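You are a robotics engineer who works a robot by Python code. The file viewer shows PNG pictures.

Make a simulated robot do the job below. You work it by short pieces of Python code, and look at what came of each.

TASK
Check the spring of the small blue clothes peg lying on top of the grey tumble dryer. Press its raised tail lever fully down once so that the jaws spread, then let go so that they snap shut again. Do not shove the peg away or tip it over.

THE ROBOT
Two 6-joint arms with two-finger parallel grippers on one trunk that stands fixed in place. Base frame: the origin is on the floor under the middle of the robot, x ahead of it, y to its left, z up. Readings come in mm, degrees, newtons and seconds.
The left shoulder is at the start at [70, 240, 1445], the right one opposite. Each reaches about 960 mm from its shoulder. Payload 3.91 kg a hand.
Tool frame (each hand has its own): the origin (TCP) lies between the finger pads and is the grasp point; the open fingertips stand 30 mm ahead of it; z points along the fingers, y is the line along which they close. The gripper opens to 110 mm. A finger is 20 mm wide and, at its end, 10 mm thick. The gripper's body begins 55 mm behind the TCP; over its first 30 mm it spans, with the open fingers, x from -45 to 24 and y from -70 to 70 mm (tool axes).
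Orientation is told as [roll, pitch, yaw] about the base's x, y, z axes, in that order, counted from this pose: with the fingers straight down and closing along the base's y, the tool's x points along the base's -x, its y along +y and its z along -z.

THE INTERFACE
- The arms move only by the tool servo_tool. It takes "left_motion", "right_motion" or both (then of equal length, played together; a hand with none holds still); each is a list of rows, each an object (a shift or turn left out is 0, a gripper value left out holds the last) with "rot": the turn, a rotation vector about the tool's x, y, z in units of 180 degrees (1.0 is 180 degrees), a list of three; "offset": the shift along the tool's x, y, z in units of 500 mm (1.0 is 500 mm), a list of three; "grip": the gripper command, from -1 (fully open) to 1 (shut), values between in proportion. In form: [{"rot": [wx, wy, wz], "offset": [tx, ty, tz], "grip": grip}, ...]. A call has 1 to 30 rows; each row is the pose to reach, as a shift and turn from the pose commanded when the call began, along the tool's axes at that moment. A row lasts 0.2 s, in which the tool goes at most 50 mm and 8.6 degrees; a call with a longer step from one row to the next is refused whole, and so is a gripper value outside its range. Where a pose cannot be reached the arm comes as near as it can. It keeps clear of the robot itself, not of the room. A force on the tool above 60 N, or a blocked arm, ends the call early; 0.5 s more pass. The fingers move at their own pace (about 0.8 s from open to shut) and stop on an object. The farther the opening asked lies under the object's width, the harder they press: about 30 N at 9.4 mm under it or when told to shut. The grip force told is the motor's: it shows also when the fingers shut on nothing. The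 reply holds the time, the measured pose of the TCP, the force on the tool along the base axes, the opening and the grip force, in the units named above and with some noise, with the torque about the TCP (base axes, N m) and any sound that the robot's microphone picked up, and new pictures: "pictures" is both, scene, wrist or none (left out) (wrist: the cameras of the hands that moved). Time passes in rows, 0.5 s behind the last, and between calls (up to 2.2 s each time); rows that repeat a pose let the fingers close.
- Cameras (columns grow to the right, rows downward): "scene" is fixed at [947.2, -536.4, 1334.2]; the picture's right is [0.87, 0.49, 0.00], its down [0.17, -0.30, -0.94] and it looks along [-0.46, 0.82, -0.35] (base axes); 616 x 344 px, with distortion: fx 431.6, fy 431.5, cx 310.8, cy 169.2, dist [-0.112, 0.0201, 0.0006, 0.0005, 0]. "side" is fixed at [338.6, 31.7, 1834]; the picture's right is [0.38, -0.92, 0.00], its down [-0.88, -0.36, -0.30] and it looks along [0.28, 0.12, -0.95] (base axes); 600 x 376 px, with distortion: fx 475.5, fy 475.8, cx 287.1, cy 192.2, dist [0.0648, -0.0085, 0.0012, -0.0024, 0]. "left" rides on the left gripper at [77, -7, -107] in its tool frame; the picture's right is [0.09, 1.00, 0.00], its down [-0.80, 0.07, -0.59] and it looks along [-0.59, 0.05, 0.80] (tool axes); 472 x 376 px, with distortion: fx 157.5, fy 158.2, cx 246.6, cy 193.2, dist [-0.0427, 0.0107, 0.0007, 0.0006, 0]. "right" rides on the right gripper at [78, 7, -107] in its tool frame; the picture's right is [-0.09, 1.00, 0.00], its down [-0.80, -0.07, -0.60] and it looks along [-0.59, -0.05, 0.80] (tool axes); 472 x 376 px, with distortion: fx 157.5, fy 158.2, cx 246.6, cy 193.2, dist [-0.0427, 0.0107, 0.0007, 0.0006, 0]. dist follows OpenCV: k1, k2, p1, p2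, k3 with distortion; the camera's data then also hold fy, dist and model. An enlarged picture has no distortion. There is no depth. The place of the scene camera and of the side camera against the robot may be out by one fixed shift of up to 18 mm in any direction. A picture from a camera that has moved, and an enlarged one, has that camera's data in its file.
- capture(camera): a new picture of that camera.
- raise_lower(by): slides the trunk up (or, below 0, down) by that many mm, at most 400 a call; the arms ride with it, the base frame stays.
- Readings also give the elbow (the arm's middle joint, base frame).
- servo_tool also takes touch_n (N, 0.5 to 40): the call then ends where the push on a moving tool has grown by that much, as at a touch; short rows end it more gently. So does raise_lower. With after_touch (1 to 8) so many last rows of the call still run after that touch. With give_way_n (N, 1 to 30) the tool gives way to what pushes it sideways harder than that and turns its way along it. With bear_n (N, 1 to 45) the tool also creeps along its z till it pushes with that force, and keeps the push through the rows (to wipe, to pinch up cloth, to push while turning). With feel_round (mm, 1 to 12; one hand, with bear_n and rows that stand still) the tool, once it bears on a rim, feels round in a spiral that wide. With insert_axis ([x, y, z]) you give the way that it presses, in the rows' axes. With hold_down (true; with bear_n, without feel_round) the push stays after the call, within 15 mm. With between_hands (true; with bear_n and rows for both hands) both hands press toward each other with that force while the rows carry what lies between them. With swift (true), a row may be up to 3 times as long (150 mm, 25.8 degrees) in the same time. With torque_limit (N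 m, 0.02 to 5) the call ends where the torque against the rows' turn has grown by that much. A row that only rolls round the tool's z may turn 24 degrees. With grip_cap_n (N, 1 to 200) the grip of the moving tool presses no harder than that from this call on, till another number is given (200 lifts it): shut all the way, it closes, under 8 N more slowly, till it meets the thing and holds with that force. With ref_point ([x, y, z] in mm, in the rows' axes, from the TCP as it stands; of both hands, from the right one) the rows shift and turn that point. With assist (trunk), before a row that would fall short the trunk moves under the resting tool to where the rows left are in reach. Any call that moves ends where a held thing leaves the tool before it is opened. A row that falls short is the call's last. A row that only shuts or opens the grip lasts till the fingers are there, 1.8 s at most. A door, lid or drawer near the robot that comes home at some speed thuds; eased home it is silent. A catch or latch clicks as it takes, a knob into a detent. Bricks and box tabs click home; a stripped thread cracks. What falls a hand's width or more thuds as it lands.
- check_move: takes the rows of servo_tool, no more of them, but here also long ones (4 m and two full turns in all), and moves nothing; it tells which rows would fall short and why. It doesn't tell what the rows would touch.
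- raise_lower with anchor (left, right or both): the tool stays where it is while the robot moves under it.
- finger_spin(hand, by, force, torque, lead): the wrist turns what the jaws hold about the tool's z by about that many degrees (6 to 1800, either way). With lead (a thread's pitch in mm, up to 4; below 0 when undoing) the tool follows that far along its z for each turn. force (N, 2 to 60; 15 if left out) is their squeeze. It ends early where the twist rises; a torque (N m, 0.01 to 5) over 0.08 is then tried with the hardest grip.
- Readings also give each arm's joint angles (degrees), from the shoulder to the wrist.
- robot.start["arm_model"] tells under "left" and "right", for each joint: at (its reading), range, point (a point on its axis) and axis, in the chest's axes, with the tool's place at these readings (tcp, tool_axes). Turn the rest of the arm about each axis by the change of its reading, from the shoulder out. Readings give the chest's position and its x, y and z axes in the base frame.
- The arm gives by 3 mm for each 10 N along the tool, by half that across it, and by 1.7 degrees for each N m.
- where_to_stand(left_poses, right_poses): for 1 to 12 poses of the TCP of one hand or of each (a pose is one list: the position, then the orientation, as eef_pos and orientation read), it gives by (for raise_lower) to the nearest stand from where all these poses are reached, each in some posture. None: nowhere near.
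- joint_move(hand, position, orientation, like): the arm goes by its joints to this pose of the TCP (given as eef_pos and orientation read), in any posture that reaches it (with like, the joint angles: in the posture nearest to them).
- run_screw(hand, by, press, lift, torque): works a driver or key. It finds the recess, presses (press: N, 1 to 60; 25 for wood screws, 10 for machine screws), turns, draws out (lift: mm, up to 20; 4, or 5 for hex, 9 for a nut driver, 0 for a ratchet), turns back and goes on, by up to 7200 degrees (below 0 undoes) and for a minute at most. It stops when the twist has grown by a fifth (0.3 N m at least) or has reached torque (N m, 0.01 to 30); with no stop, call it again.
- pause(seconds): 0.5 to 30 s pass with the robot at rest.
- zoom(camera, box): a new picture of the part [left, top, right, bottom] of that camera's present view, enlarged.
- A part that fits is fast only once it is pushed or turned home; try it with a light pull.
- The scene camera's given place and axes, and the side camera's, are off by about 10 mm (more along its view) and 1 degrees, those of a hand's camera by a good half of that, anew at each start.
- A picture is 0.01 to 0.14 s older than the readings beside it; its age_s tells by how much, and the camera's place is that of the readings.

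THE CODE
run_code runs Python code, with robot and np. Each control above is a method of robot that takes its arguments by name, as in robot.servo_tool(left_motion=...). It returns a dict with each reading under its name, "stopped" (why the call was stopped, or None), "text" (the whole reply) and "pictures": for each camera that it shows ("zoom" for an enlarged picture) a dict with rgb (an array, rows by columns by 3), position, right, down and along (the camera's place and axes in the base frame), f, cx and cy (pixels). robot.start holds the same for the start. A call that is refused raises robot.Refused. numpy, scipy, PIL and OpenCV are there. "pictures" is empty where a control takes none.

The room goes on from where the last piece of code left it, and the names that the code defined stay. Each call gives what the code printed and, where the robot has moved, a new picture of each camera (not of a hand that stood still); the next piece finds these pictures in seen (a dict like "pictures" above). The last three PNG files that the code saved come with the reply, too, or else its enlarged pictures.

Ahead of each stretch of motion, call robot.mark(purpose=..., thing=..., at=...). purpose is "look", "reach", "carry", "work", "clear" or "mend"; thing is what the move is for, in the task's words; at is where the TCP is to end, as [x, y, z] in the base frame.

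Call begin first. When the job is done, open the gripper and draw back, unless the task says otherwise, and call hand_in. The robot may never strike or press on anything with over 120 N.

Request:
begin()

```text
The code runs in /workdir/runs/start0.
clock: 0.0
left_eef_pos: [392.4, 573.2, 1051.9]
left_orientation: [-0.1, 0.1, 0.0]
left_wrist_force: [0.2, -0.2, 0.3]
left_wrist_torque: [-0.01, -0.01, -0.03]
left_opening: 109.9
left_finger_force: 0.0
left_joint angles: [-24.6, 81.6, 0.0, 105.3, 75.2, -68.4, 16.3]
left_elbow: [67.0, 646.3, 1381.4]
right_eef_pos: [723.5, -239.1, 1103.4]
right_orientation: [-0.1, 0.1, 0.0]
right_wrist_force: [0.7, -0.5, 0.5]
right_wrist_torque: [-0.02, 0.04, 0.0]
right_opening: 110.0
right_finger_force: 0.0
right_joint angles: [46.3, 0.1, 0.0, 66.0, 0.1, -112.3, 0.0]
right_elbow: [377.7, -241.8, 1176.7]
trunk travel left (down, up): [-940.0, 0.0]
chest position: [3.1, 2.2, 1443.2]
chest axes: [[1.0, 0.0, -0.0028], [0.0, 1.0, -0.0016], [0.0028, 0.0016, 1.0]]
at 0 s; pictures: scene, right, left, side
```

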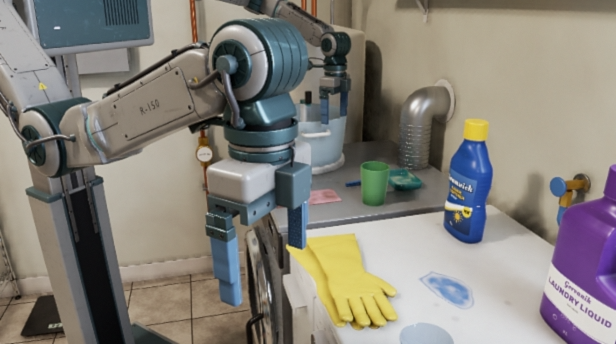

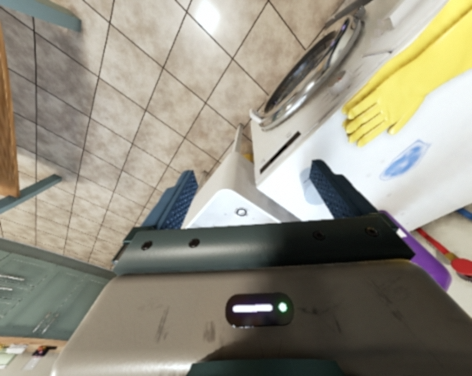

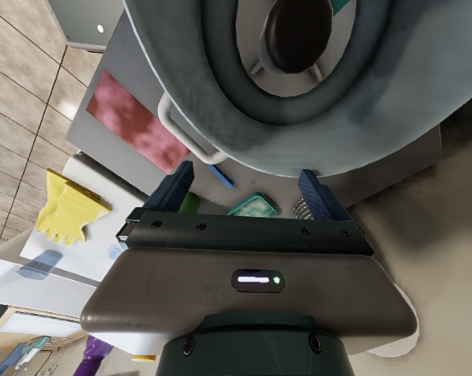

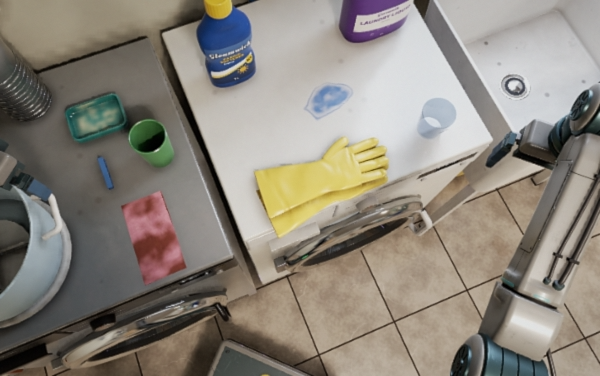

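```python
from PIL import Image
import cv2
print(robot.start.keys())
Z={}
for n,b in [('side',[80,147,130,197]),('scene',[330,165,380,200]),('left',[195,150,250,205])]:
    r=robot.zoom(camera=n,box=b)
    p=r['pictures']['zoom']; Z[n]=p
    print(n,{k:v for k,v in p.items() if k!='rgb'},p['rgb'].shape)
    Image.fromarray(p['rgb']).save(f'z_{n}.png')
print(robot.start['arm_model'])
```

```text
dict_keys(['stopped', 'text', 'clock', 'left_eef_pos', 'left_orientation', 'left_wrist_force', 'left_wrist_torque', 'left_opening', 'left_finger_force', 'left_joint angles', 'left_elbow', 'right_eef_pos', 'right_orientation', 'right_wrist_force', 'right_wrist_torque', 'right_opening', 'right_finger_force', 'right_joint angles', 'right_elbow', 'trunk travel left (down, up)', 'chest position', 'chest axes', 'pictures', 'arm_model'])
side {'position': array([ 338.6,   31.7, 1834. ]), 'right': array([ 0.3829, -0.9238,  0.    ]), 'down': array([-0.8801, -0.3648, -0.3037]), 'along': array([ 0.2806,  0.1163, -0.9528]), 'f': 3613.1, 'cx': 1666.5, 'cy': 340.8, 'age_s': 0.103} (377, 600, 3)
scene {'position': array([ 947.2, -536.4, 1334.2]), 'right': array([0.8715, 0.4904, 0.    ]), 'down': array([ 0.1708, -0.3036, -0.9374]), 'along': array([-0.4597,  0.8169, -0.3484]), 'f': 4256.3, 'cx': -128.8, 'cy': 41.9, 'age_s': 0.11} (346, 616, 3)
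left {'position': array([ 314.6,  565.4, 1159.9]), 'right': array([-0.0883,  0.9961, -0.0023]), 'down': array([0.8023, 0.0724, 0.5925]), 'along': array([ 0.5903,  0.0506, -0.8056]), 'f': 1073.5, 'cx': 401.7, 'cy': 295.9, 'age_s': 0.101} (376, 472, 3)
{'left': {'at': [-24.64, 81.6, 0.0, 105.27, 75.16, -68.39, 16.25], 'range': [[-66.0, 170.0], [-23.0, 147.0], [0.0, 0.0], [2.0, 144.0], [-164.0, 164.0], [-115.0, 115.0], [-172.0, 172.0]], 'point': [[65.9, 163.5, 1.1], [65.9, 237.7, 1.3], [58.5, 359.4, -14.9], [59.3, 643.4, -60.9], [165.9, 632.6, -107.7], [384.7, 568.9, -197.1], [384.9, 569.0, -252.1]], 'axis': [[0.0, -1.0, -0.0016], [0.9101, 0.0007, -0.4144], [0.0, 0.0, 0.0], [-0.41, -0.1447, -0.9006], [-0.8939, 0.26, 0.3652], [-0.2802, -0.9599, -0.0026], [-0.0039, -0.0015, 1.0]], 'slides': [False, False, False, False, False, False, False], 'tcp': [385.5, 569.2, -387.1], 'tool_axes': [[-1.0, 0.0004, -0.0039], [0.0004, 1.0, 0.0015], [0.0039, 0.0015, -1.0]]}, 'right': {'at': [46.33, 0.08, 0.0, 66.04, 0.09, -112.27, -0.02], 'range': [[-66.0, 170.0], [-23.0, 147.0], [0.0, 0.0], [2.0, 144.0], [-164.0, 164.0], [-115.0, 115.0], [-172.0, 172.0]], 'point': [[65.9, -168.1, 0.6], [65.9, -242.3, 0.5], [155.1, -242.3, -84.2], [377.1, -242.4, -267.2], [491.1, -242.5, -241.6], [717.2, -242.8, -147.7], [717.5, -242.7, -202.7]], 'axis': [[0.0, -1.0, -0.0016], [-0.6884, 0.0011, -0.7253], [0.0, 0.0, 0.0], [-0.001, -1.0, -0.0007], [0.9236, -0.0012, 0.3833], [-0.0004, -1.0, -0.0021], [0.0046, 0.0021, -1.0]], 'slides': [False, False, False, False, False, False, False], 'tcp': [718.1, -242.4, -337.7], 'tool_axes': [[-1.0, 0.0001, -0.0046], [0.0001, 1.0, 0.0021], [0.0046, 0.0021, -1.0]]}}
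at 0 s; pictures: z_side.png, z_scene.png, z_left.png
```

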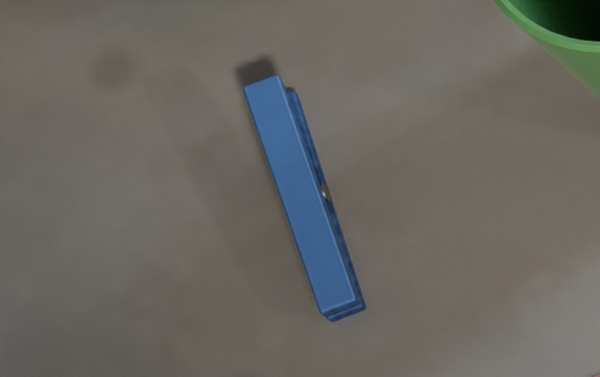

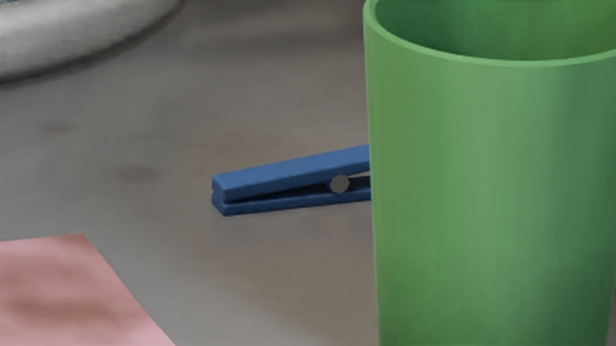

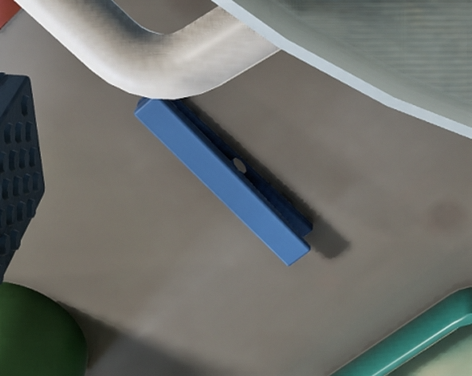

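```python
def ray(p,u,v):
    if 'dist' in p and p['dist'] is not None:
        K=np.array([[p['f'],0,p['cx']],[0,p.get('fy',p['f']),p['cy']],[0,0,1]])
        x,y=cv2.undistortPoints(np.array([[[u,v]]],float),K,np.array(p['dist'],float))[0,0]
    else:
        x,y=(u-p['cx'])/p['f'],(v-p['cy'])/p['f']
    d=np.array(p['right'])*x+np.array(p['down'])*y+np.array(p['along'])
    return np.array(p['position'],float),d/np.linalg.norm(d)
def tri(rs):
    A=np.zeros((3,3));b=np.zeros(3)
    for o,d in rs:
        M=np.eye(3)-np.outer(d,d);A+=M;b+=M@o
    x=np.linalg.solve(A,b)
    return x.round(1),[round(float(np.linalg.norm(np.cross(x-o,d))),1) for o,d in rs]
def onz(r,z):
    o,d=r;return (o+d*(z-o[2])/d[2]).round(1)
S,C,L=Z['side'],Z['scene'],Z['left']
print('tail a',tri([ray(S,245,87),ray(L,310,249)]))
print('tail b',tri([ray(S,279,75),ray(L,290,265)]))
print('jaw b',tri([ray(S,355,300),ray(L,135,113)]),tri([ray(S,355,300),ray(L,135,113),ray(C,226,189)]),tri([ray(S,355,300),ray(C,226,189)]))
print('jaw a',tri([ray(S,321,312),ray(C,212,178)]))
print('jaw b bottom',tri([ray(S,366,309),ray(C,224,216)]))
print('pivot',tri([ray(S,324,194),ray(C,339,184)]))
for z in (850,860,870,880):
    print(z,onz(ray(S,262,81),z),onz(ray(L,300,257),z),onz(ray(S,338,306),z))
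P=robot.start['pictures']
for n in P: print(n,{k:v for k,v in P[n].items() if k!='rgb'})
for n,b in [('side',[0,60,260,330]),('scene',[270,70,470,220]),('left',[60,0,440,280])]:
    p=robot.zoom(camera=n,box=b)['pictures']['zoom']; Z[n+'w']=p
    Image.fromarray(p['rgb']).resize((p['rgb'].shape[1]*2,p['rgb'].shape[0]*2),Image.LANCZOS).save(f'z_{n}.png')
```

```text
tail a (array([533.1, 556.7, 851.7]), [9.8, 9.8])
tail b (array([540.5, 549.8, 851.4]), [9.6, 9.6])
jaw b (array([486.7, 497.6, 851.2]), [9.9, 9.9]) (array([482.2, 496.9, 865.3]), [10.9, 11.5, 4.2]) (array([488.9, 489.8, 875. ]), [3.3, 3.3])
jaw a (array([481.8, 496.6, 874.7]), [3.8, 3.8])
jaw b bottom (array([488.9, 489.4, 866.9]), [3.5, 3.5])
pivot (array([513.5, 514. , 873. ]), [3.5, 3.5])
850 [544.8 561.9 850. ] [528.1 548.  850. ] [492.2 507.7 850. ]
860 [542.7 556.5 860. ] [521.2 548.6 860. ] [490.7 502.9 860. ]
870 [540.6 551.1 870. ] [514.3 549.1 870. ] [489.1 498.  870. ]
880 [538.5 545.7 880. ] [507.4 549.7 880. ] [487.5 493.2 880. ]
scene {'position': array([ 947.2, -536.4, 1334.2]), 'right': array([0.8715, 0.4904, 0.    ]), 'down': array([ 0.1708, -0.3036, -0.9374]), 'along': array([-0.4597,  0.8169, -0.3484]), 'f': 431.6, 'cx': 310.8, 'cy': 169.2, 'fy': 431.5, 'dist': array([-0.112 ,  0.0201,  0.0006,  0.0005,  0.    ]), 'model': 'radial', 'age_s': 0.11}
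right {'position': array([ 647.2, -231.9, 1208.9]), 'right': array([ 8.750e-02,  9.962e-01, -8.000e-04]), 'down': array([ 0.8015, -0.0699,  0.594 ]), 'along': array([ 0.5916, -0.0525, -0.8045]), 'f': 157.5, 'cx': 246.6, 'cy': 193.2, 'fy': 158.2, 'dist': array([-0.0427,  0.0107,  0.0007,  0.0006,  0.    ]), 'model': 'radial', 'age_s': 0.115}
left {'position': array([ 314.6,  565.4, 1159.9]), 'right': array([-0.0883,  0.9961, -0.0023]), 'down': array([0.8023, 0.0724, 0.5925]), 'along': array([ 0.5903,  0.0506, -0.8056]), 'f': 157.5, 'cx': 246.6, 'cy': 193.2, 'fy': 158.2, 'dist': array([-0.0427,  0.0107,  0.0007,  0.0006,  0.    ]), 'model': 'radial', 'age_s': 0.101}
side {'position': array([ 338.6,   31.7, 1834. ]), 'right': array([ 0.3829, -0.9238,  0.    ]), 'down': array([-0.8801, -0.3648, -0.3037]), 'along': array([ 0.2806,  0.1163, -0.9528]), 'f': 475.5, 'cx': 287.1, 'cy': 192.2, 'fy': 475.8, 'dist': array([ 0.0648, -0.0085,  0.0012, -0.0024,  0.    ]), 'model': 'radial', 'age_s': 0.103}
at 0 s; pictures: z_side.png, z_scene.png, z_left.png
```

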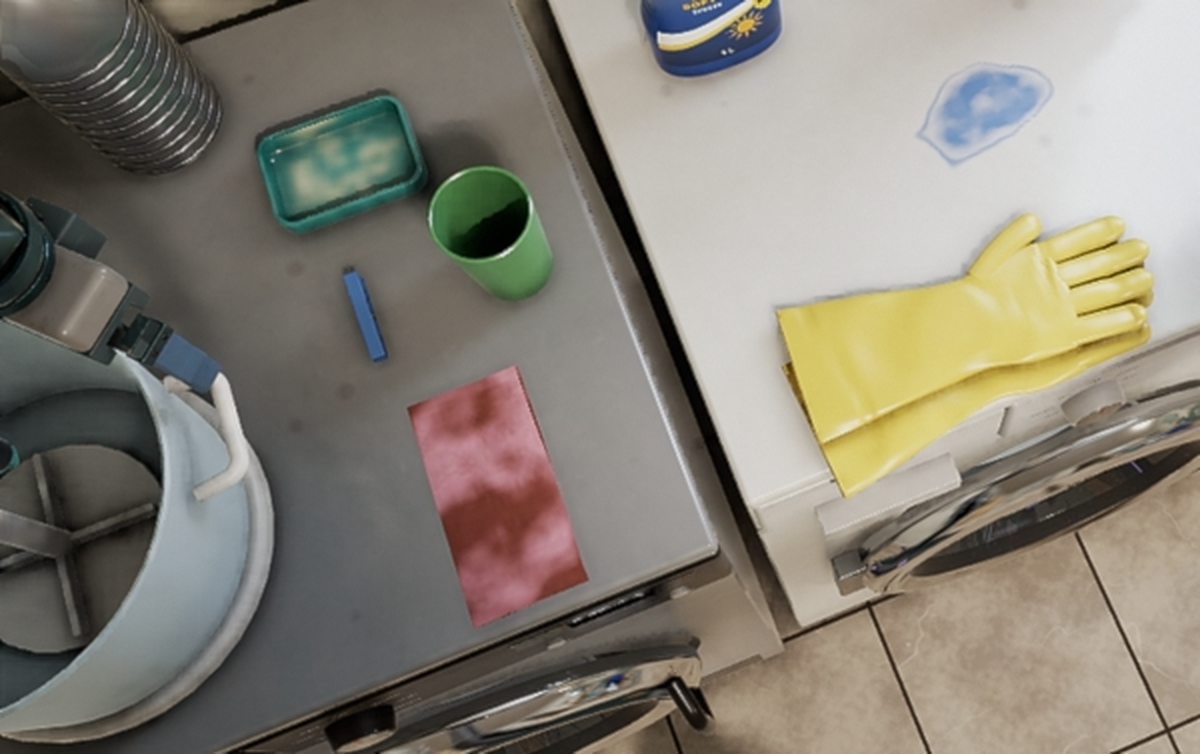

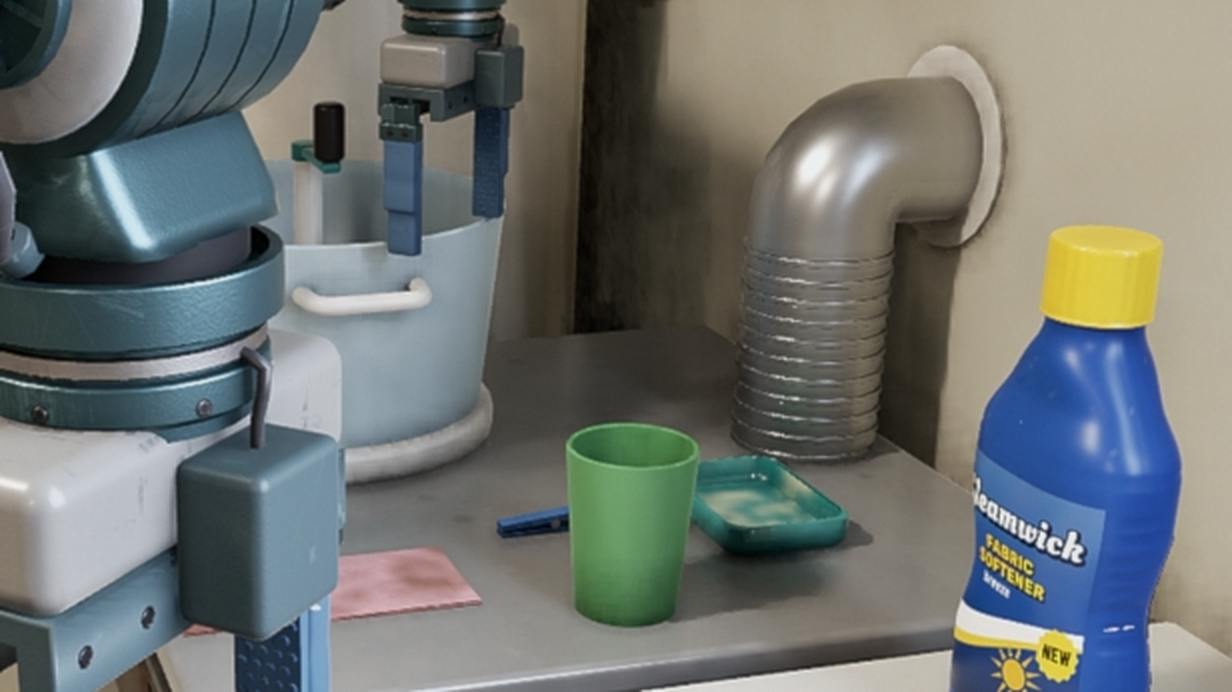

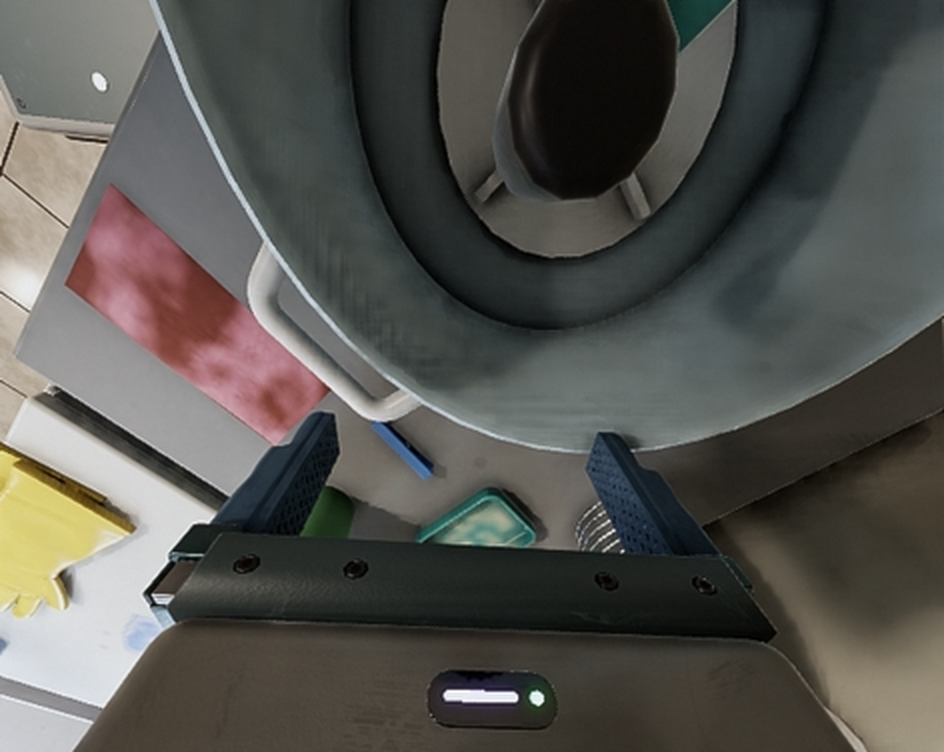

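```python
def zm(n,b,name,s=2):
    p=robot.zoom(camera=n,box=b)['pictures']['zoom']
    Image.fromarray(p['rgb']).resize((p['rgb'].shape[1]*s,p['rgb'].shape[0]*s),Image.LANCZOS).save(name+'.png')
    q=dict(p);q['f']=p['f']*s;q['cx']=(p['cx']+.5)*s-.5;q['cy']=(p['cy']+.5)*s-.5
    Z[name]=q;return q
def sc2(p,s=2):
    q=dict(p);q['f']=p['f']*s;q['cx']=(p['cx']+.5)*s-.5;q['cy']=(p['cy']+.5)*s-.5;return q
def proj(p,X):
    d=np.array(X,float)-p['position'];z=d@p['along']
    return np.array([p['cx']+p['f']*(d@p['right'])/z,p['cy']+p['f']*(d@p['down'])/z])
Sw,Cw,Lw=[sc2(Z[n+'w']) for n in('side','scene','left')]
T0=np.array(robot.start['left_eef_pos'])
for dx in(-10,10):
  for dy in(-65,-55,55,65):
    X=T0+[dx,dy,-30];print(dx,dy,proj(Sw,X).round(),proj(Cw,X).round(),proj(Lw,X).round())
zm('side',[0,150,100,250],'a1');zm('scene',[295,70,375,150],'a2');zm('left',[140,130,340,230],'a3');
```

```text
-10 -65 [198. 424.] [373. 266.] [307. 411.]
-10 -55 [184. 418.] [381. 263.] [332. 413.]
-10 55 [ 36. 355.] [458. 227.] [603. 435.]
-10 65 [ 22. 349.] [464. 224.] [627. 437.]
10 -65 [214. 396.] [402. 270.] [314. 454.]
10 -55 [201. 390.] [409. 267.] [338. 456.]
10 55 [ 53. 327.] [485. 230.] [589. 475.]
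10 65 [ 40. 322.] [491. 227.] [611. 477.]
at 0 s; pictures: a1.png, a2.png, a3.png
```

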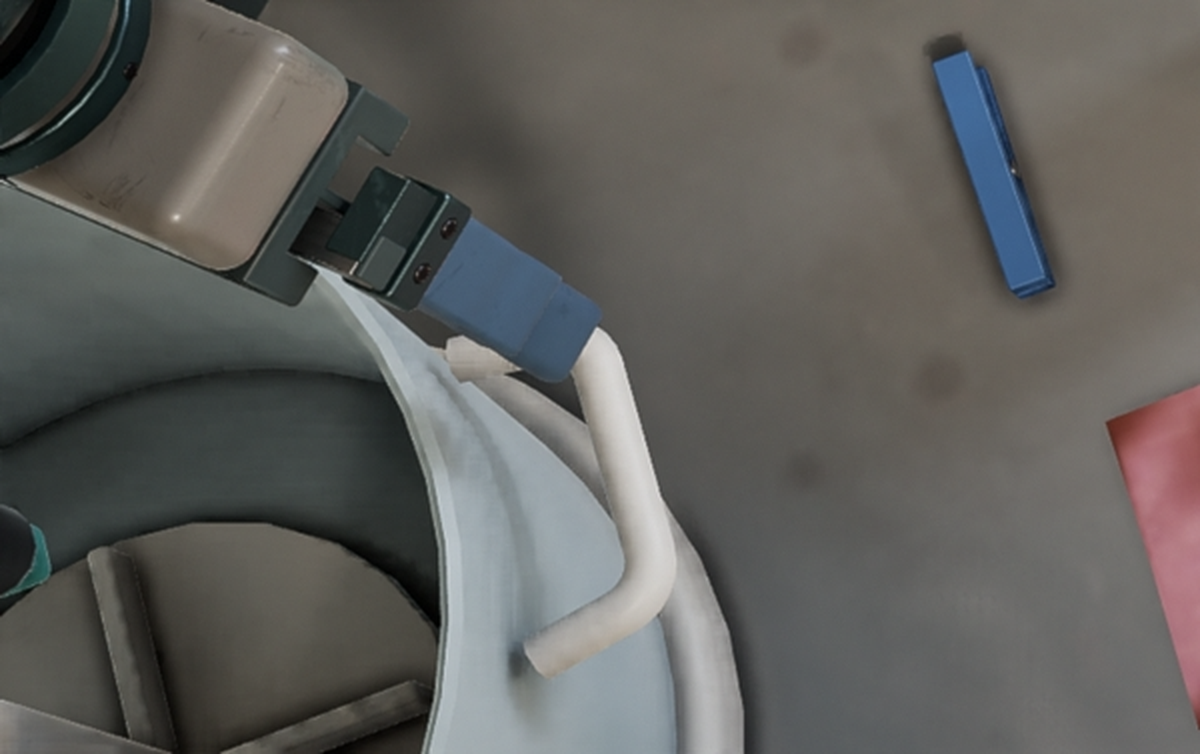

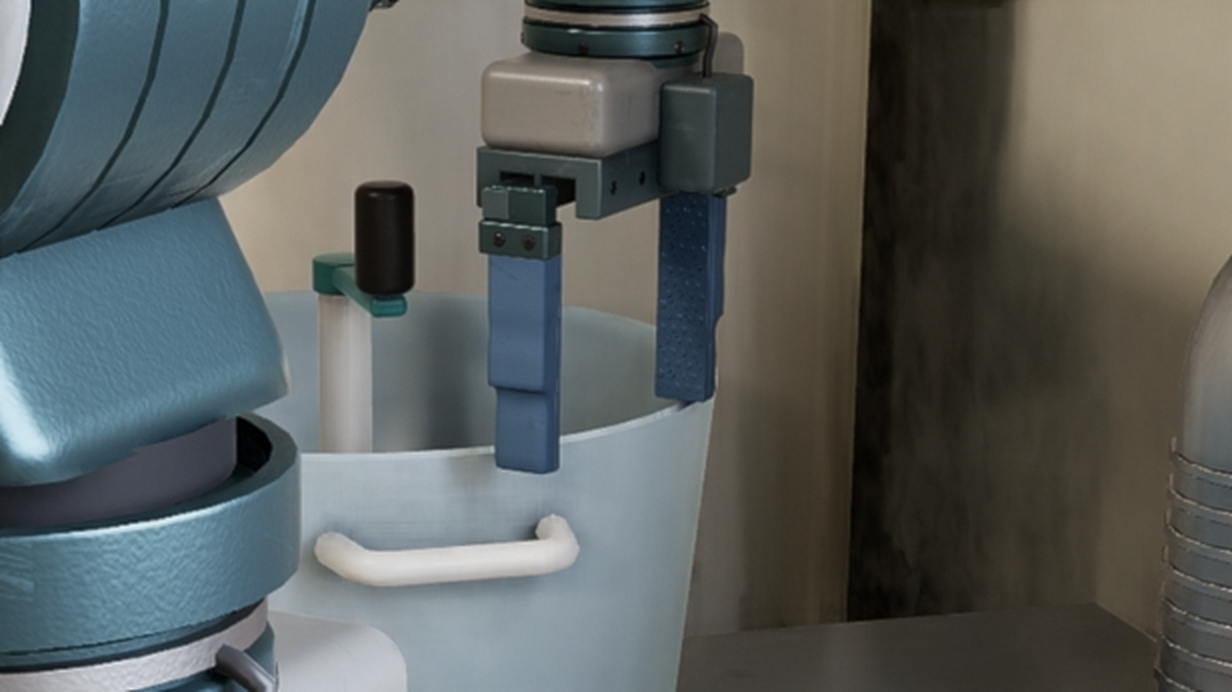

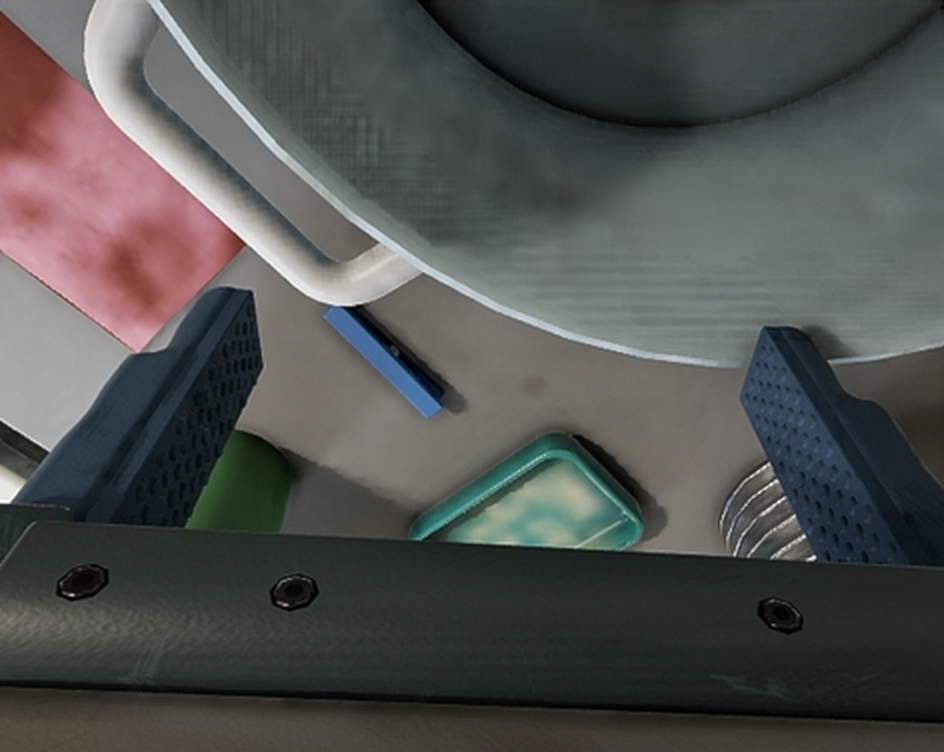

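```python
from scipy.optimize import least_squares
from scipy.spatial.transform import Rotation as Ro
a1,a2,a3=Z['a1'],Z['a2'],Z['a3']
def Rof(ori): return Ro.from_euler('xyz',ori,degrees=True).as_matrix()@np.diag([-1,1,-1.])
R0=Rof(robot.start['left_orientation'])
for p in (L,Lw,a3): p['cam']='left';p['R']=R0
for p in (S,Sw,a1): p['cam']='side';p['R']=np.eye(3)
for p in (C,Cw,a2): p['cam']='scene';p['R']=np.eye(3)
F=lambda dx,dy:T0+[dx,dy,-30]
known=[(a1,(563,386),F(-10,-65)),(a1,(605,310),F(10,-65)),(a2,(497,468),F(-10,-65)),(a2,(545,474),F(10,-65)),(a2,(559,469),F(10,-55)),(a2,(655,396),F(-10,55)),(a2,(702,402),F(10,55)),(a2,(714,397),F(10,65)),
(a3,(253,290),F(-10,-55)),(a3,(263,368),F(10,-55)),(a3,(762,325),F(-10,55)),(a3,(740,398),F(10,55))]
obs={'ta':[(S,(245,87)),(L,(310,249))],'tb':[(S,(279,75)),(L,(290,265))],'jb':[(S,(355,300)),(L,(135,113)),(C,(226,189))],'ja':[(S,(321,312)),(C,(212,178))],
'g_jb':[(S,(366,309)),(C,(224,216))],'piv':[(S,(324,194)),(C,(339,184))],
'g_c1':[(Sw,(473,626)),(Lw,(111,183))],'g_c2':[(Sw,(589,580)),(Lw,(66,284))],'g_c3':[(Sw,(517,366)),(Lw,(275,444)),(Cw,(482,603))],'g_c4':[(Sw,(408,407)),(Cw,(436,546))],
'g_s1':[(S,(113,68)),(L,(447,215))],'g_s2':[(a1,(940,378)),(C,(137,173))],'g_s3':[(a1,(805,468)),(C,(58,127))]}
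cams=['left','side','scene']
def corr(p,E):
    e=E[p['cam']];q=dict(p);R=p['R']
    M=Ro.from_rotvec(R@np.radians(e[3:])).as_matrix()
    q['position']=p['position']+R@e[:3]
    for k in('right','down','along'):q[k]=M@p[k]
    return q
def BA():
    names=list(obs)
    x0=np.r_[np.zeros(18),860,np.concatenate([tri([ray(p,*uv) for p,uv in obs[n]])[0] for n in names])]
    def res(x):
        E={c:x[6*i:6*i+6] for i,c in enumerate(cams)};r=[]
        r+=list(E['left']/[3,3,3,.4,.4,.4])+list(E['side']/[10,10,10,.7,.7,.7])+list(E['scene']/[10,10,10,.7,.7,.7])
        def rr(p,uv,X,s):
            q=corr(p,E);return list((proj(q,X)-uv)/q['f']*((X-q['position'])@q['along'])/s)
        for p,uv,X in known:r+=rr(p,uv,X,.8)
        for i,n in enumerate(names):
            X=x[19+3*i:22+3*i]
            for p,uv in obs[n]:r+=rr(p,uv,X,.5)
            if n[:2]=='g_':r.append((X[2]-x[18])/1.)
        return np.array(r)
    s=least_squares(res,x0);x=s.x
    sd=np.sqrt(np.diag(np.linalg.inv(s.jac.T@s.jac)))
    E={c:x[6*i:6*i+6] for i,c in enumerate(cams)}
    print('cost',s.cost,'top',x[18],sd[18]);[print(c,E[c].round(2)) for c in cams]
    Pn={n:x[19+3*i:22+3*i] for i,n in enumerate(names)}
    for i,n in enumerate(names):print(n,Pn[n].round(1),sd[19+3*i:22+3*i].round(1))
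    return E,Pn,x[18]
E,Pn,zt=BA()
cS,cC,cL=corr(Sw,E),corr(Cw,E),corr(Lw,E)
print('cup rim centre',tri([ray(cS,480,213),ray(cC,632,445)]))
print('knob top',tri([ray(corr(a2,E),385,186),ray(cL,592,85)]))
print('handle',tri([ray(corr(a1,E),600,345),ray(corr(a2,E),565,552),ray(corr(a3,E),340,285)]))
for z in(1000,1010,1020):
    print(z,[onz(ray(cL,*uv),z)[:2] for uv in[(165,30),(265,235),(420,402),(610,452),(780,410),(940,318)]],[onz(ray(cS,*uv),z)[:2] for uv in[(120,355),(160,420),(165,520),(110,640)]],[onz(ray(cC,*uv),z)[:2] for uv in[(300,245),(430,235),(490,215)]])
```

```text
cost 14.228328579060102 top 851.5279694774634 1.2705890397794974
left [ 2.09  0.45 -3.67 -0.19 -0.43  0.41]
side [-10.87  -1.62  -2.62  -0.08   0.44   0.2 ]
scene [ 4.08 -8.16 -9.3   0.04  0.25  0.34]
ta [516.8 551.8 866.5] [1.2 1.  1.6]
tb [524.  545.1 865.9] [1.2 1.1 1.6]
jb [474.1 495.2 859.4] [1.  1.  1.2]
ja [466.6 502.2 858.9] [1.  1.2 1.3]
g_jb [473.8 494.8 851. ] [1.  1.2 1.3]
piv [498.7 519.9 856.9] [1.1 1.3 1.4]
g_c1 [316.9 338.5 852.4] [1.2 1.5 1.4]
g_c2 [379.6 276.4 851. ] [1.4 1.8 1.5]
g_c3 [505.1 400.2 851.3] [1.2 1.3 1.4]
g_c4 [444.  461.4 852.4] [1.  1.2 1.3]
g_s1 [509.7 597.9 851.5] [1.2 1.1 1.5]
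g_s2 [437.3 511.9 851.2] [1.  1.2 1.3]
g_s3 [399.7 533.8 851.2] [1.  1.2 1.3]
cup rim centre (array([579. , 439.1, 950.7]), [1.2, 1.2])
knob top (array([ 299.3,  580.5, 1097.2]), [0.3, 0.3])
handle (array([397.7, 528.3, 988. ]), [2.8, 2.5, 1.6])
1000 [array([278.5, 477.7]), array([325.4, 494.6]), array([385., 551.]), array([404.1, 647. ]), array([375.3, 719.5]), array([331.7, 760.7])] [array([385.2, 587.6]), array([357.3, 540. ]), array([302.3, 502.4]), array([225., 494.])] [array([278.3, 575.8]), array([343. , 644.4]), array([353.1, 719.8])]
1010 [array([280.6, 483.1]), array([324.6, 499. ]), array([380.5, 551.9]), array([398.5, 642.1]), array([371.4, 710.1]), array([330.5, 748.8])] [array([384.5, 580.9]), array([357. , 533.8]), array([302.6, 496.7]), array([226.2, 488.4])] [array([299. , 541.3]), array([361.7, 607.8]), array([371.6, 680.9])]
1020 [array([282.7, 488.5]), array([323.9, 503.3]), array([376.1, 552.8]), array([392.9, 637.1]), array([367.6, 700.7]), array([329.3, 736.9])] [array([383.8, 574.2]), array([356.6, 527.7]), array([302.9, 491. ]), array([227.5, 482.9])] [array([319.7, 506.8]), array([380.4, 571.2]), array([390., 642.])]
at 0 s; pictures: none, as the robot has not moved
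```

```python
AM=robot.start['arm_model']['left']
cp=np.array(robot.start['chest position']);CA=np.array(robot.start['chest axes']).T
def fk(q):
    M=np.eye(3);t=np.zeros(3);pts=[]
    for i in range(7):
        p=np.array(AM['point'][i]);a=np.array(AM['axis'][i]);pts.append(cp+CA@(M@p+t))
        Ri=Ro.from_rotvec(a*np.radians(q[i]-AM['at'][i])).as_matrix()
        t=M@(p-Ri@p)+t;M=M@Ri
    return cp+CA@(M@np.array(AM['tcp'])+t),CA@M@np.array(AM['tool_axes']).T,np.array(pts)
def ik(X,R,q0):
    def f(q):
        x,r,_=fk(q);return np.r_[x-X,200*Ro.from_matrix(r@R.T).as_rotvec(),q[2]]
    return least_squares(f,q0).x
def rows(p0,Rr,way):
    return [dict(offset=list(Rr.T@(np.array(X)-p0)/500),rot=list(Ro.from_matrix(Rr.T@R).as_rotvec()/np.pi),grip=float(g)) for X,R,g in way]
tail=(Pn['ta']+Pn['tb'])/2;jaw=(Pn['ja']+Pn['jb'])/2
u=tail-jaw;u[2]=0;u/=np.linalg.norm(u);print(tail,u)
H=tail-2*u+[0,0,30+28]
B=np.array([T0,T0+[75,-18,35],[H[0]+5,H[1],1075],H])
N=14;way=[]
for k in range(1,N+1):
    t=k/N;s=0.5*t+0.5*(3*t*t-2*t**3)
    X=(1-s)**3*B[0]+3*s*(1-s)**2*B[1]+3*s*s*(1-s)*B[2]+s**3*B[3]
    w=min(1,k/10);w=3*w*w-2*w**3
    way.append((X,Rof([0,0,-45*w]),-1 if k<3 else 1))
q=np.array(robot.start['left_joint angles'],float);print(fk(q)[0])
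knob=np.array([299,580,1097])
for X,R,g in way:
    q=ik(X,R,q);pts=fk(q)[2];a,b=pts[3],pts[5]
    s=np.clip((knob-a)@(b-a)/((b-a)@(b-a)),0,1)
    cam=X+R@[77,-7,-107]
    print(X.round(),q.round(),a.round(),'knob',np.linalg.norm(a+s*(b-a)-knob).round(),'cam',cam.round(),(np.linalg.norm(cam[:2]-[250,630])-147).round())
rw=rows(T0,R0,way)
print(robot.check_move(left_motion=rw)['text'])
print('pipe',onz(ray(cS,190,160),851),onz(ray(cC,800,461),851))
```

```text
[520.41138282 548.40815181 866.18321549] [0.70973589 0.70446786 0.        ]
[ 387.71147117  570.44786475 1054.37334616]
[ 402.  571. 1056.] [-16.  74.   0. 104.  70. -78.  12.] [  56.  633. 1327.] knob 169.0 cam [ 325.  566. 1163.] -48.0
[ 414.  568. 1061.] [-11.  69.  -0. 103.  68. -84.   7.] [  61.  624. 1298.] knob 168.0 cam [ 337.  567. 1168.] -40.0
[ 428.  565. 1065.] [ -6.  65.  -0. 101.  65. -89.   1.] [  71.  612. 1271.] knob 164.0 cam [ 351.  571. 1172.] -30.0
[ 443.  562. 1068.] [ -1.  61.  -0. 100.  61. -93.  -7.] [  85.  599. 1245.] knob 156.0 cam [ 367.  576. 1175.] -18.0
[ 458.  559. 1068.] [  3.  57.  -0.  98.  58. -97. -16.] [ 100.  585. 1223.] knob 145.0 cam [ 384.  582. 1175.] -4.0
[ 473.  556. 1065.] [   6.   54.   -0.   96.   54. -100.  -24.] [ 116.  570. 1205.] knob 133.0 cam [ 402.  587. 1172.] 11.0
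[ 486.  553. 1058.] [   9.   50.    0.   94.   51. -101.  -32.] [ 130.  556. 1189.] knob 121.0 cam [ 419.  592. 1165.] 26.0
[ 497.  551. 1046.] [  11.   47.    0.   91.   48. -102.  -39.] [ 142.  542. 1176.] knob 109.0 cam [ 434.  596. 1153.] 40.0
[ 506.  550. 1030.] [  12.   45.   -0.   89.   45. -101.  -45.] [ 150.  529. 1164.] knob 99.0 cam [ 445.  598. 1137.] 51.0
[ 512.  548. 1011.] [  13.   43.    0.   86.   42. -100.  -48.] [ 156.  517. 1154.] knob 91.0 cam [ 453.  598. 1118.] 59.0
[517. 548. 988.] [ 13.  40.   0.  83.  40. -98. -50.] [ 160.  506. 1145.] knob 84.0 cam [ 457.  597. 1095.] 63.0
[519. 547. 965.] [ 13.  39.  -0.  80.  38. -95. -51.] [ 162.  496. 1137.] knob 79.0 cam [ 459.  597. 1072.] 65.0
[519. 547. 943.] [ 13.  37.   0.  77.  36. -93. -53.] [ 164.  487. 1130.] knob 77.0 cam [ 460.  597. 1050.] 66.0
[519. 547. 924.] [ 13.  36.   0.  75.  35. -91. -54.] [ 165.  480. 1125.] knob 77.0 cam [ 460.  596. 1031.] 65.0
every row is in reach
pipe [559.6 724.7 851. ] [593.8 725.  851. ]
at 0 s; pictures: scene, side
```

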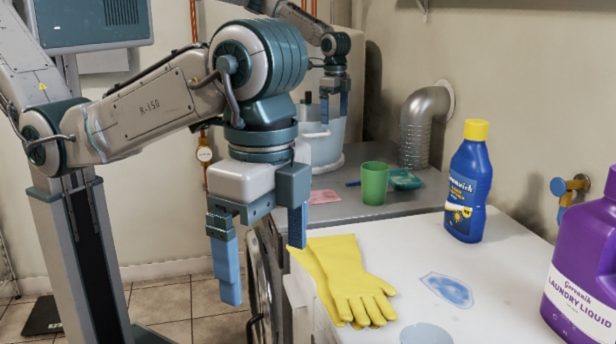

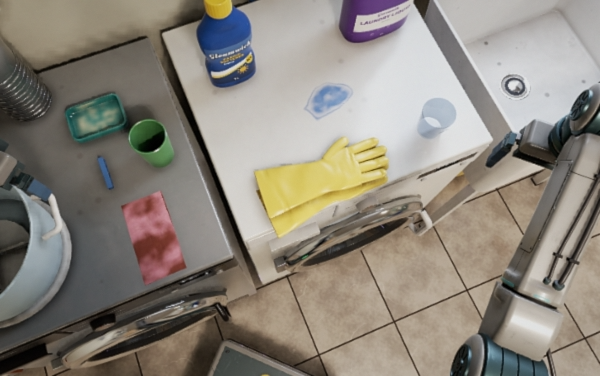

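```python
v=np.array([-u[1],u[0],0]);ez=np.array([0,0,1.])
def Rt(al,be,yaw=-45):
    # al>0: wrist leans toward the jaws (-u); be>0: wrist leans toward -v
    return Ro.from_rotvec(-v*np.radians(al)).as_matrix()@Ro.from_rotvec(u*np.radians(be)).as_matrix()@Rof([0,0,yaw])
def segd(a,b,X):
    s=np.clip((X-a)@(b-a)/((b-a)@(b-a)),0,1);return a+s*(b-a)-X
ang=np.radians(np.arange(0,360,5));circ=np.c_[np.cos(ang),np.sin(ang),0*ang]
cup=np.array([579,439,951])+38*circ;rim=np.array([250,630,1017])+147*circ
def clr(X,R,q):
    q=ik(X,R,q);pts=fk(q)[2];a,b=pts[4],pts[5];a=a-(b-a)*.5
    d=min((segd(a,b,knob-[0,0,h]) for h in(0,15,30,45)),key=np.linalg.norm)
    dr=min(np.linalg.norm(segd(a,b,r)) for r in rim)
    c=(cup-X)@R;dc=np.linalg.norm(c-np.clip(c,[-60,-70,-150],[30,70,-55]),axis=1).min()
    cam=X+R@[77,-7,-107]
    return q,f"elbow {pts[3].round()} wrist {b.round()} knob {np.linalg.norm(d):.0f} {d.round()} rim {dr:.0f} cup {dc:.0f} cam-rim {np.linalg.norm(rim-cam,axis=1).min():.0f} cam-handle {np.linalg.norm(cam-[398,528,988]):.0f}"
tip=tail-2*u;tip[2]=859
for al in(-30,-15,0,15,25,35):
  for be in(0,10,20):
    R=Rt(al,be);qq,s=clr(tip-30*R[:,2],R,q);print(al,be,qq.round(),s)
zm('side',[400,60,600,376],'a4');zm('scene',[0,0,330,220],'a5');
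```

```text
-30 0 [ 41.  31.   0.  22.  32. -99. -76.] elbow [ 315.  450. 1192.] wrist [ 597.  625. 1050.] knob 124 [ 72. -88.  49.] rim 120 cup 28 cam-rim 118 cam-handle 162
-30 10 [ 47.  28.   0.  14.  18. -97. -77.] elbow [ 347.  431. 1211.] wrist [ 623.  596. 1047.] knob 163 [  98. -112.   66.] rim 150 cup 10 cam-rim 136 cam-handle 168
-30 20 [ 52.  25.  -0.   6.   6. -95. -76.] elbow [ 374.  412. 1230.] wrist [ 641.  564. 1041.] knob 199 [ 122. -135.   80.] rim 179 cup 0 cam-rim 156 cam-handle 177
-15 0 [ 24.  33.   0.  53.  36. -96. -64.] elbow [ 228.  462. 1137.] wrist [ 559.  587. 1072.] knob 79 [ 27. -74.   8.] rim 83 cup 21 cam-rim 91 cam-handle 128
-15 10 [  28.   29.   -0.   50.   23. -100.  -65.] elbow [ 252.  440. 1136.] wrist [ 586.  559. 1068.] knob 110 [  36. -104.    8.] rim 92 cup 6 cam-rim 109 cam-handle 133
-15 20 [  31.   26.   -0.   46.   11. -102.  -66.] elbow [ 277.  417. 1138.] wrist [ 610.  531. 1059.] knob 142 [  45. -134.    9.] rim 107 cup 0 cam-rim 131 cam-handle 142
0 0 [ 14.  34.   0.  70.  33. -87. -56.] elbow [ 169.  467. 1117.] wrist [ 519.  547. 1079.] knob 75 [ 14. -73.  -6.] rim 73 cup 21 cam-rim 69 cam-handle 92
0 10 [ 18.  30.   0.  67.  20. -93. -56.] elbow [ 196.  442. 1110.] wrist [ 546.  520. 1076.] knob 106 [  21. -104.    4.] rim 72 cup 4 cam-rim 87 cam-handle 96
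0 20 [ 21.  25.   0.  63.   7. -98. -57.] elbow [ 222.  416. 1106.] wrist [ 572.  494. 1066.] knob 138 [  27. -135.   -1.] rim 83 cup 0 cam-rim 109 cam-handle 106
15 0 [  6.  33.   0.  80.  23. -76. -49.] elbow [ 122.  464. 1104.] wrist [ 479.  507. 1072.] knob 89 [  8. -89.  -3.] rim 62 cup 21 cam-rim 55 cam-handle 57
15 10 [ 10.  28.  -0.  78.  11. -84. -48.] elbow [ 149.  435. 1092.] wrist [ 506.  480. 1068.] knob 120 [  12. -119.    5.] rim 62 cup 3 cam-rim 70 cam-handle 59
15 20 [ 14.  24.  -0.  74.  -1. -90. -49.] elbow [ 178.  407. 1085.] wrist [ 534.  456. 1059.] knob 150 [  17. -149.   -3.] rim 75 cup 0 cam-rim 92 cam-handle 72
25 0 [  1.  32.  -0.  85.  14. -69. -44.] elbow [  95.  455. 1095.] wrist [ 453.  482. 1058.] knob 105 [   5. -105.   -0.] rim 52 cup 21 cam-rim 53 cam-handle 36
25 10 [  5.  27.  -0.  83.   2. -77. -43.] elbow [ 123.  425. 1082.] wrist [ 481.  455. 1055.] knob 135 [   8. -135.    7.] rim 60 cup 3 cam-rim 65 cam-handle 36
25 20 [ 10.  22.   0.  78.  -9. -84. -43.] elbow [ 152.  396. 1074.] wrist [ 510.  432. 1046.] knob 164 [  13. -164.   -1.] rim 79 cup 0 cam-rim 86 cam-handle 54
35 0 [ -3.  29.   0.  88.   3. -61. -38.] elbow [  72.  441. 1086.] wrist [ 429.  458. 1039.] knob 124 [   2. -124.   -2.] rim 46 cup 21 cam-rim 59 cam-handle 26
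35 10 [  2.  25.  -0.  85.  -8. -70. -37.] elbow [ 100.  411. 1072.] wrist [ 458.  432. 1036.] knob 153 [   5. -153.   -8.] rim 65 cup 3 cam-rim 68 cam-handle 24
35 20 [  6.  20.  -0.  81. -19. -78. -37.] elbow [ 130.  383. 1064.] wrist [ 488.  410. 1028.] knob 181 [  10. -180.  -15.] rim 89 cup 0 cam-rim 87 cam-handle 47
at 0 s; pictures: a4.png, a5.png
```

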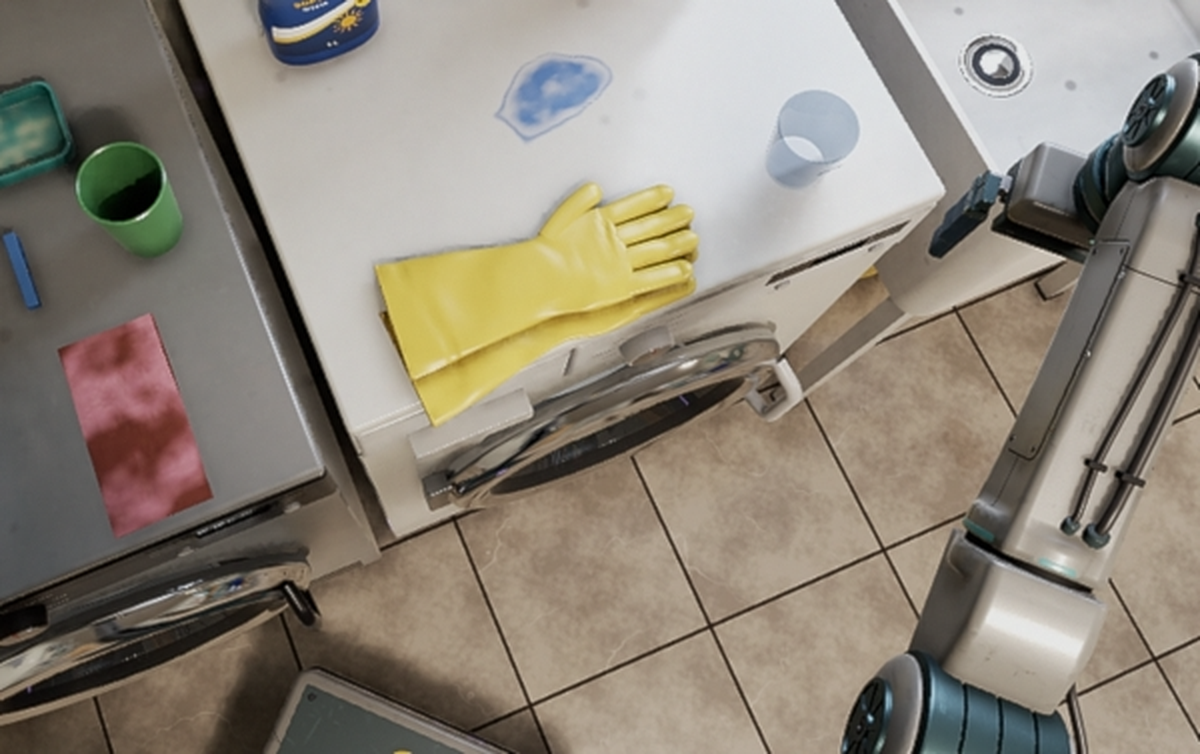

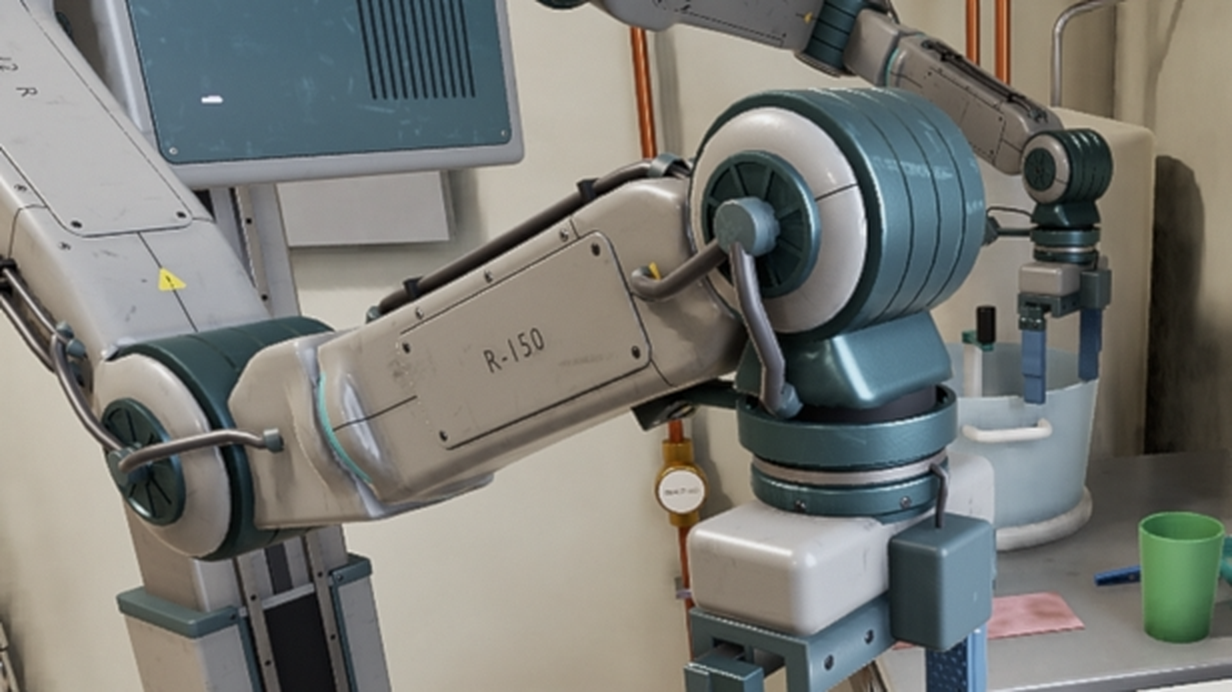

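```python
AL=-24
yawp=np.degrees(np.arctan2(u[1],u[0]))-90
Rp=Rt(AL,0,yawp);edge=np.array([0,10,30.])
H=tail-7*u+[0,0,20]-Rp@edge
B=np.array([T0,T0+[75,-18,35],[H[0]+5,H[1],1065],H])
N=14;way=[]
sl=Ro.from_matrix(R0.T@Rp).as_rotvec()
for k in range(1,N+1):
    t=k/N;s=0.4*t+0.6*(3*t*t-2*t**3)
    X=(1-s)**3*B[0]+3*s*(1-s)**2*B[1]+3*s*s*(1-s)*B[2]+s**3*B[3]
    w=min(1,k/12);w=3*w*w-2*w**3
    way.append((X,R0@Ro.from_rotvec(sl*w).as_matrix(),-1 if k<3 else 1))
q=np.array(robot.start['left_joint angles'],float)
for X,R,g in way+[(H-[0,0,30],Rp,1)]:
    q,s=clr(X,R,q);print(X.round(),q.round(),s,'tip',(X+R@[10,65,30]).round())
rw=rows(T0,R0,way)
print(robot.check_move(left_motion=rw)['text'])
print('pipe',[onz(ray(cC,*uv),851) for uv in[(733,432),(800,461),(877,440)]],[onz(ray(cS,*uv),851) for uv in[(222,110),(190,160),(140,174)]])
```

```text
[ 401.  571. 1056.] [-16.  74.   0. 103.  71. -78.  12.] elbow [  56.  634. 1329.] wrist [ 402.  573. 1246.] knob 168 [ 38.   8. 163.] rim 229 cup 187 cam-rim 154 cam-handle 194 tip [ 392.  636. 1025.]
[ 412.  569. 1060.] [-11.  70.   0. 102.  70. -84.   7.] elbow [  61.  624. 1300.] wrist [ 415.  574. 1250.] knob 166 [ 22.  13. 164.] rim 234 cup 187 cam-rim 157 cam-handle 195 tip [ 406.  633. 1028.]
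[ 426.  565. 1064.] [ -5.  65.   0.  99.  68. -90.   1.] elbow [  73.  612. 1270.] wrist [ 432.  577. 1253.] knob 160 [  6.  16. 159.] rim 237 cup 187 cam-rim 159 cam-handle 196 tip [ 423.  629. 1030.]
[ 441.  562. 1066.] [  1.  60.  -0.  96.  67. -96.  -6.] elbow [  91.  597. 1242.] wrist [ 451.  581. 1255.] knob 149 [ -8.  16. 148.] rim 215 cup 187 cam-rim 160 cam-handle 197 tip [ 443.  624. 1030.]
[ 457.  559. 1066.] [   6.   56.    0.   92.   64. -102.  -14.] elbow [ 114.  580. 1218.] wrist [ 472.  585. 1253.] knob 133 [-17.  11. 132.] rim 189 cup 184 cam-rim 159 cam-handle 198 tip [ 463.  619. 1026.]
[ 472.  555. 1062.] [  11.   52.   -0.   88.   62. -107.  -22.] elbow [ 138.  562. 1199.] wrist [ 494.  589. 1247.] knob 115 [-20.   2. 114.] rim 169 cup 177 cam-rim 155 cam-handle 196 tip [ 483.  613. 1019.]
[ 485.  553. 1053.] [  15.   48.   -0.   83.   59. -110.  -30.] elbow [ 161.  544. 1184.] wrist [ 515.  593. 1236.] knob 98 [-17. -10.  96.] rim 155 cup 166 cam-rim 149 cam-handle 193 tip [ 501.  607. 1008.]
[ 496.  550. 1040.] [  19.   45.    0.   77.   55. -113.  -38.] elbow [ 183.  527. 1174.] wrist [ 534.  596. 1221.] knob 84 [-11. -22.  81.] rim 144 cup 150 cam-rim 140 cam-handle 187 tip [516. 601. 992.]
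[ 505.  548. 1022.] [  22.   42.   -0.   72.   52. -114.  -46.] elbow [ 201.  512. 1166.] wrist [ 549.  598. 1200.] knob 76 [ -2. -35.  67.] rim 135 cup 131 cam-rim 130 cam-handle 179 tip [528. 595. 972.]
[ 512.  547. 1001.] [  24.   39.   -0.   67.   48. -114.  -53.] elbow [ 216.  498. 1161.] wrist [ 561.  600. 1177.] knob 73 [  7. -46.  56.] rim 128 cup 110 cam-rim 119 cam-handle 170 tip [536. 591. 949.]
[516. 546. 978.] [  25.   37.    0.   62.   45. -112.  -58.] elbow [ 227.  487. 1157.] wrist [ 569.  600. 1152.] knob 74 [ 15. -56.  46.] rim 123 cup 88 cam-rim 109 cam-handle 160 tip [542. 587. 924.]
[518. 546. 955.] [  26.   36.    0.   57.   43. -110.  -62.] elbow [ 234.  478. 1153.] wrist [ 572.  600. 1128.] knob 76 [ 21. -63.  37.] rim 116 cup 68 cam-rim 100 cam-handle 150 tip [544. 586. 901.]
[518. 546. 934.] [  27.   34.   -0.   54.   41. -108.  -63.] elbow [ 239.  471. 1150.] wrist [ 573.  600. 1107.] knob 78 [ 26. -67.  29.] rim 106 cup 51 cam-rim 95 cam-handle 142 tip [544. 586. 880.]
[518. 546. 918.] [  27.   34.    0.   51.   40. -105.  -65.] elbow [ 243.  466. 1149.] wrist [ 572.  600. 1091.] knob 80 [ 29. -71.  24.] rim 99 cup 39 cam-rim 93 cam-handle 138 tip [544. 586. 864.]
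[518. 546. 888.] [  29.   32.    0.   45.   37. -101.  -68.] elbow [ 253.  457. 1148.] wrist [ 572.  600. 1061.] knob 88 [ 36. -79.  15.] rim 88 cup 23 cam-rim 97 cam-handle 135 tip [544. 586. 834.]
every row is in reach
pipe [array([532.9, 760.7, 851. ]), array([593.8, 725. , 851. ]), array([628.8, 794.4, 851. ])] [array([608.6, 724.2, 851. ]), array([559.6, 724.7, 851. ]), array([533.3, 755.4, 851. ])]
at 0 s; pictures: scene, side
```

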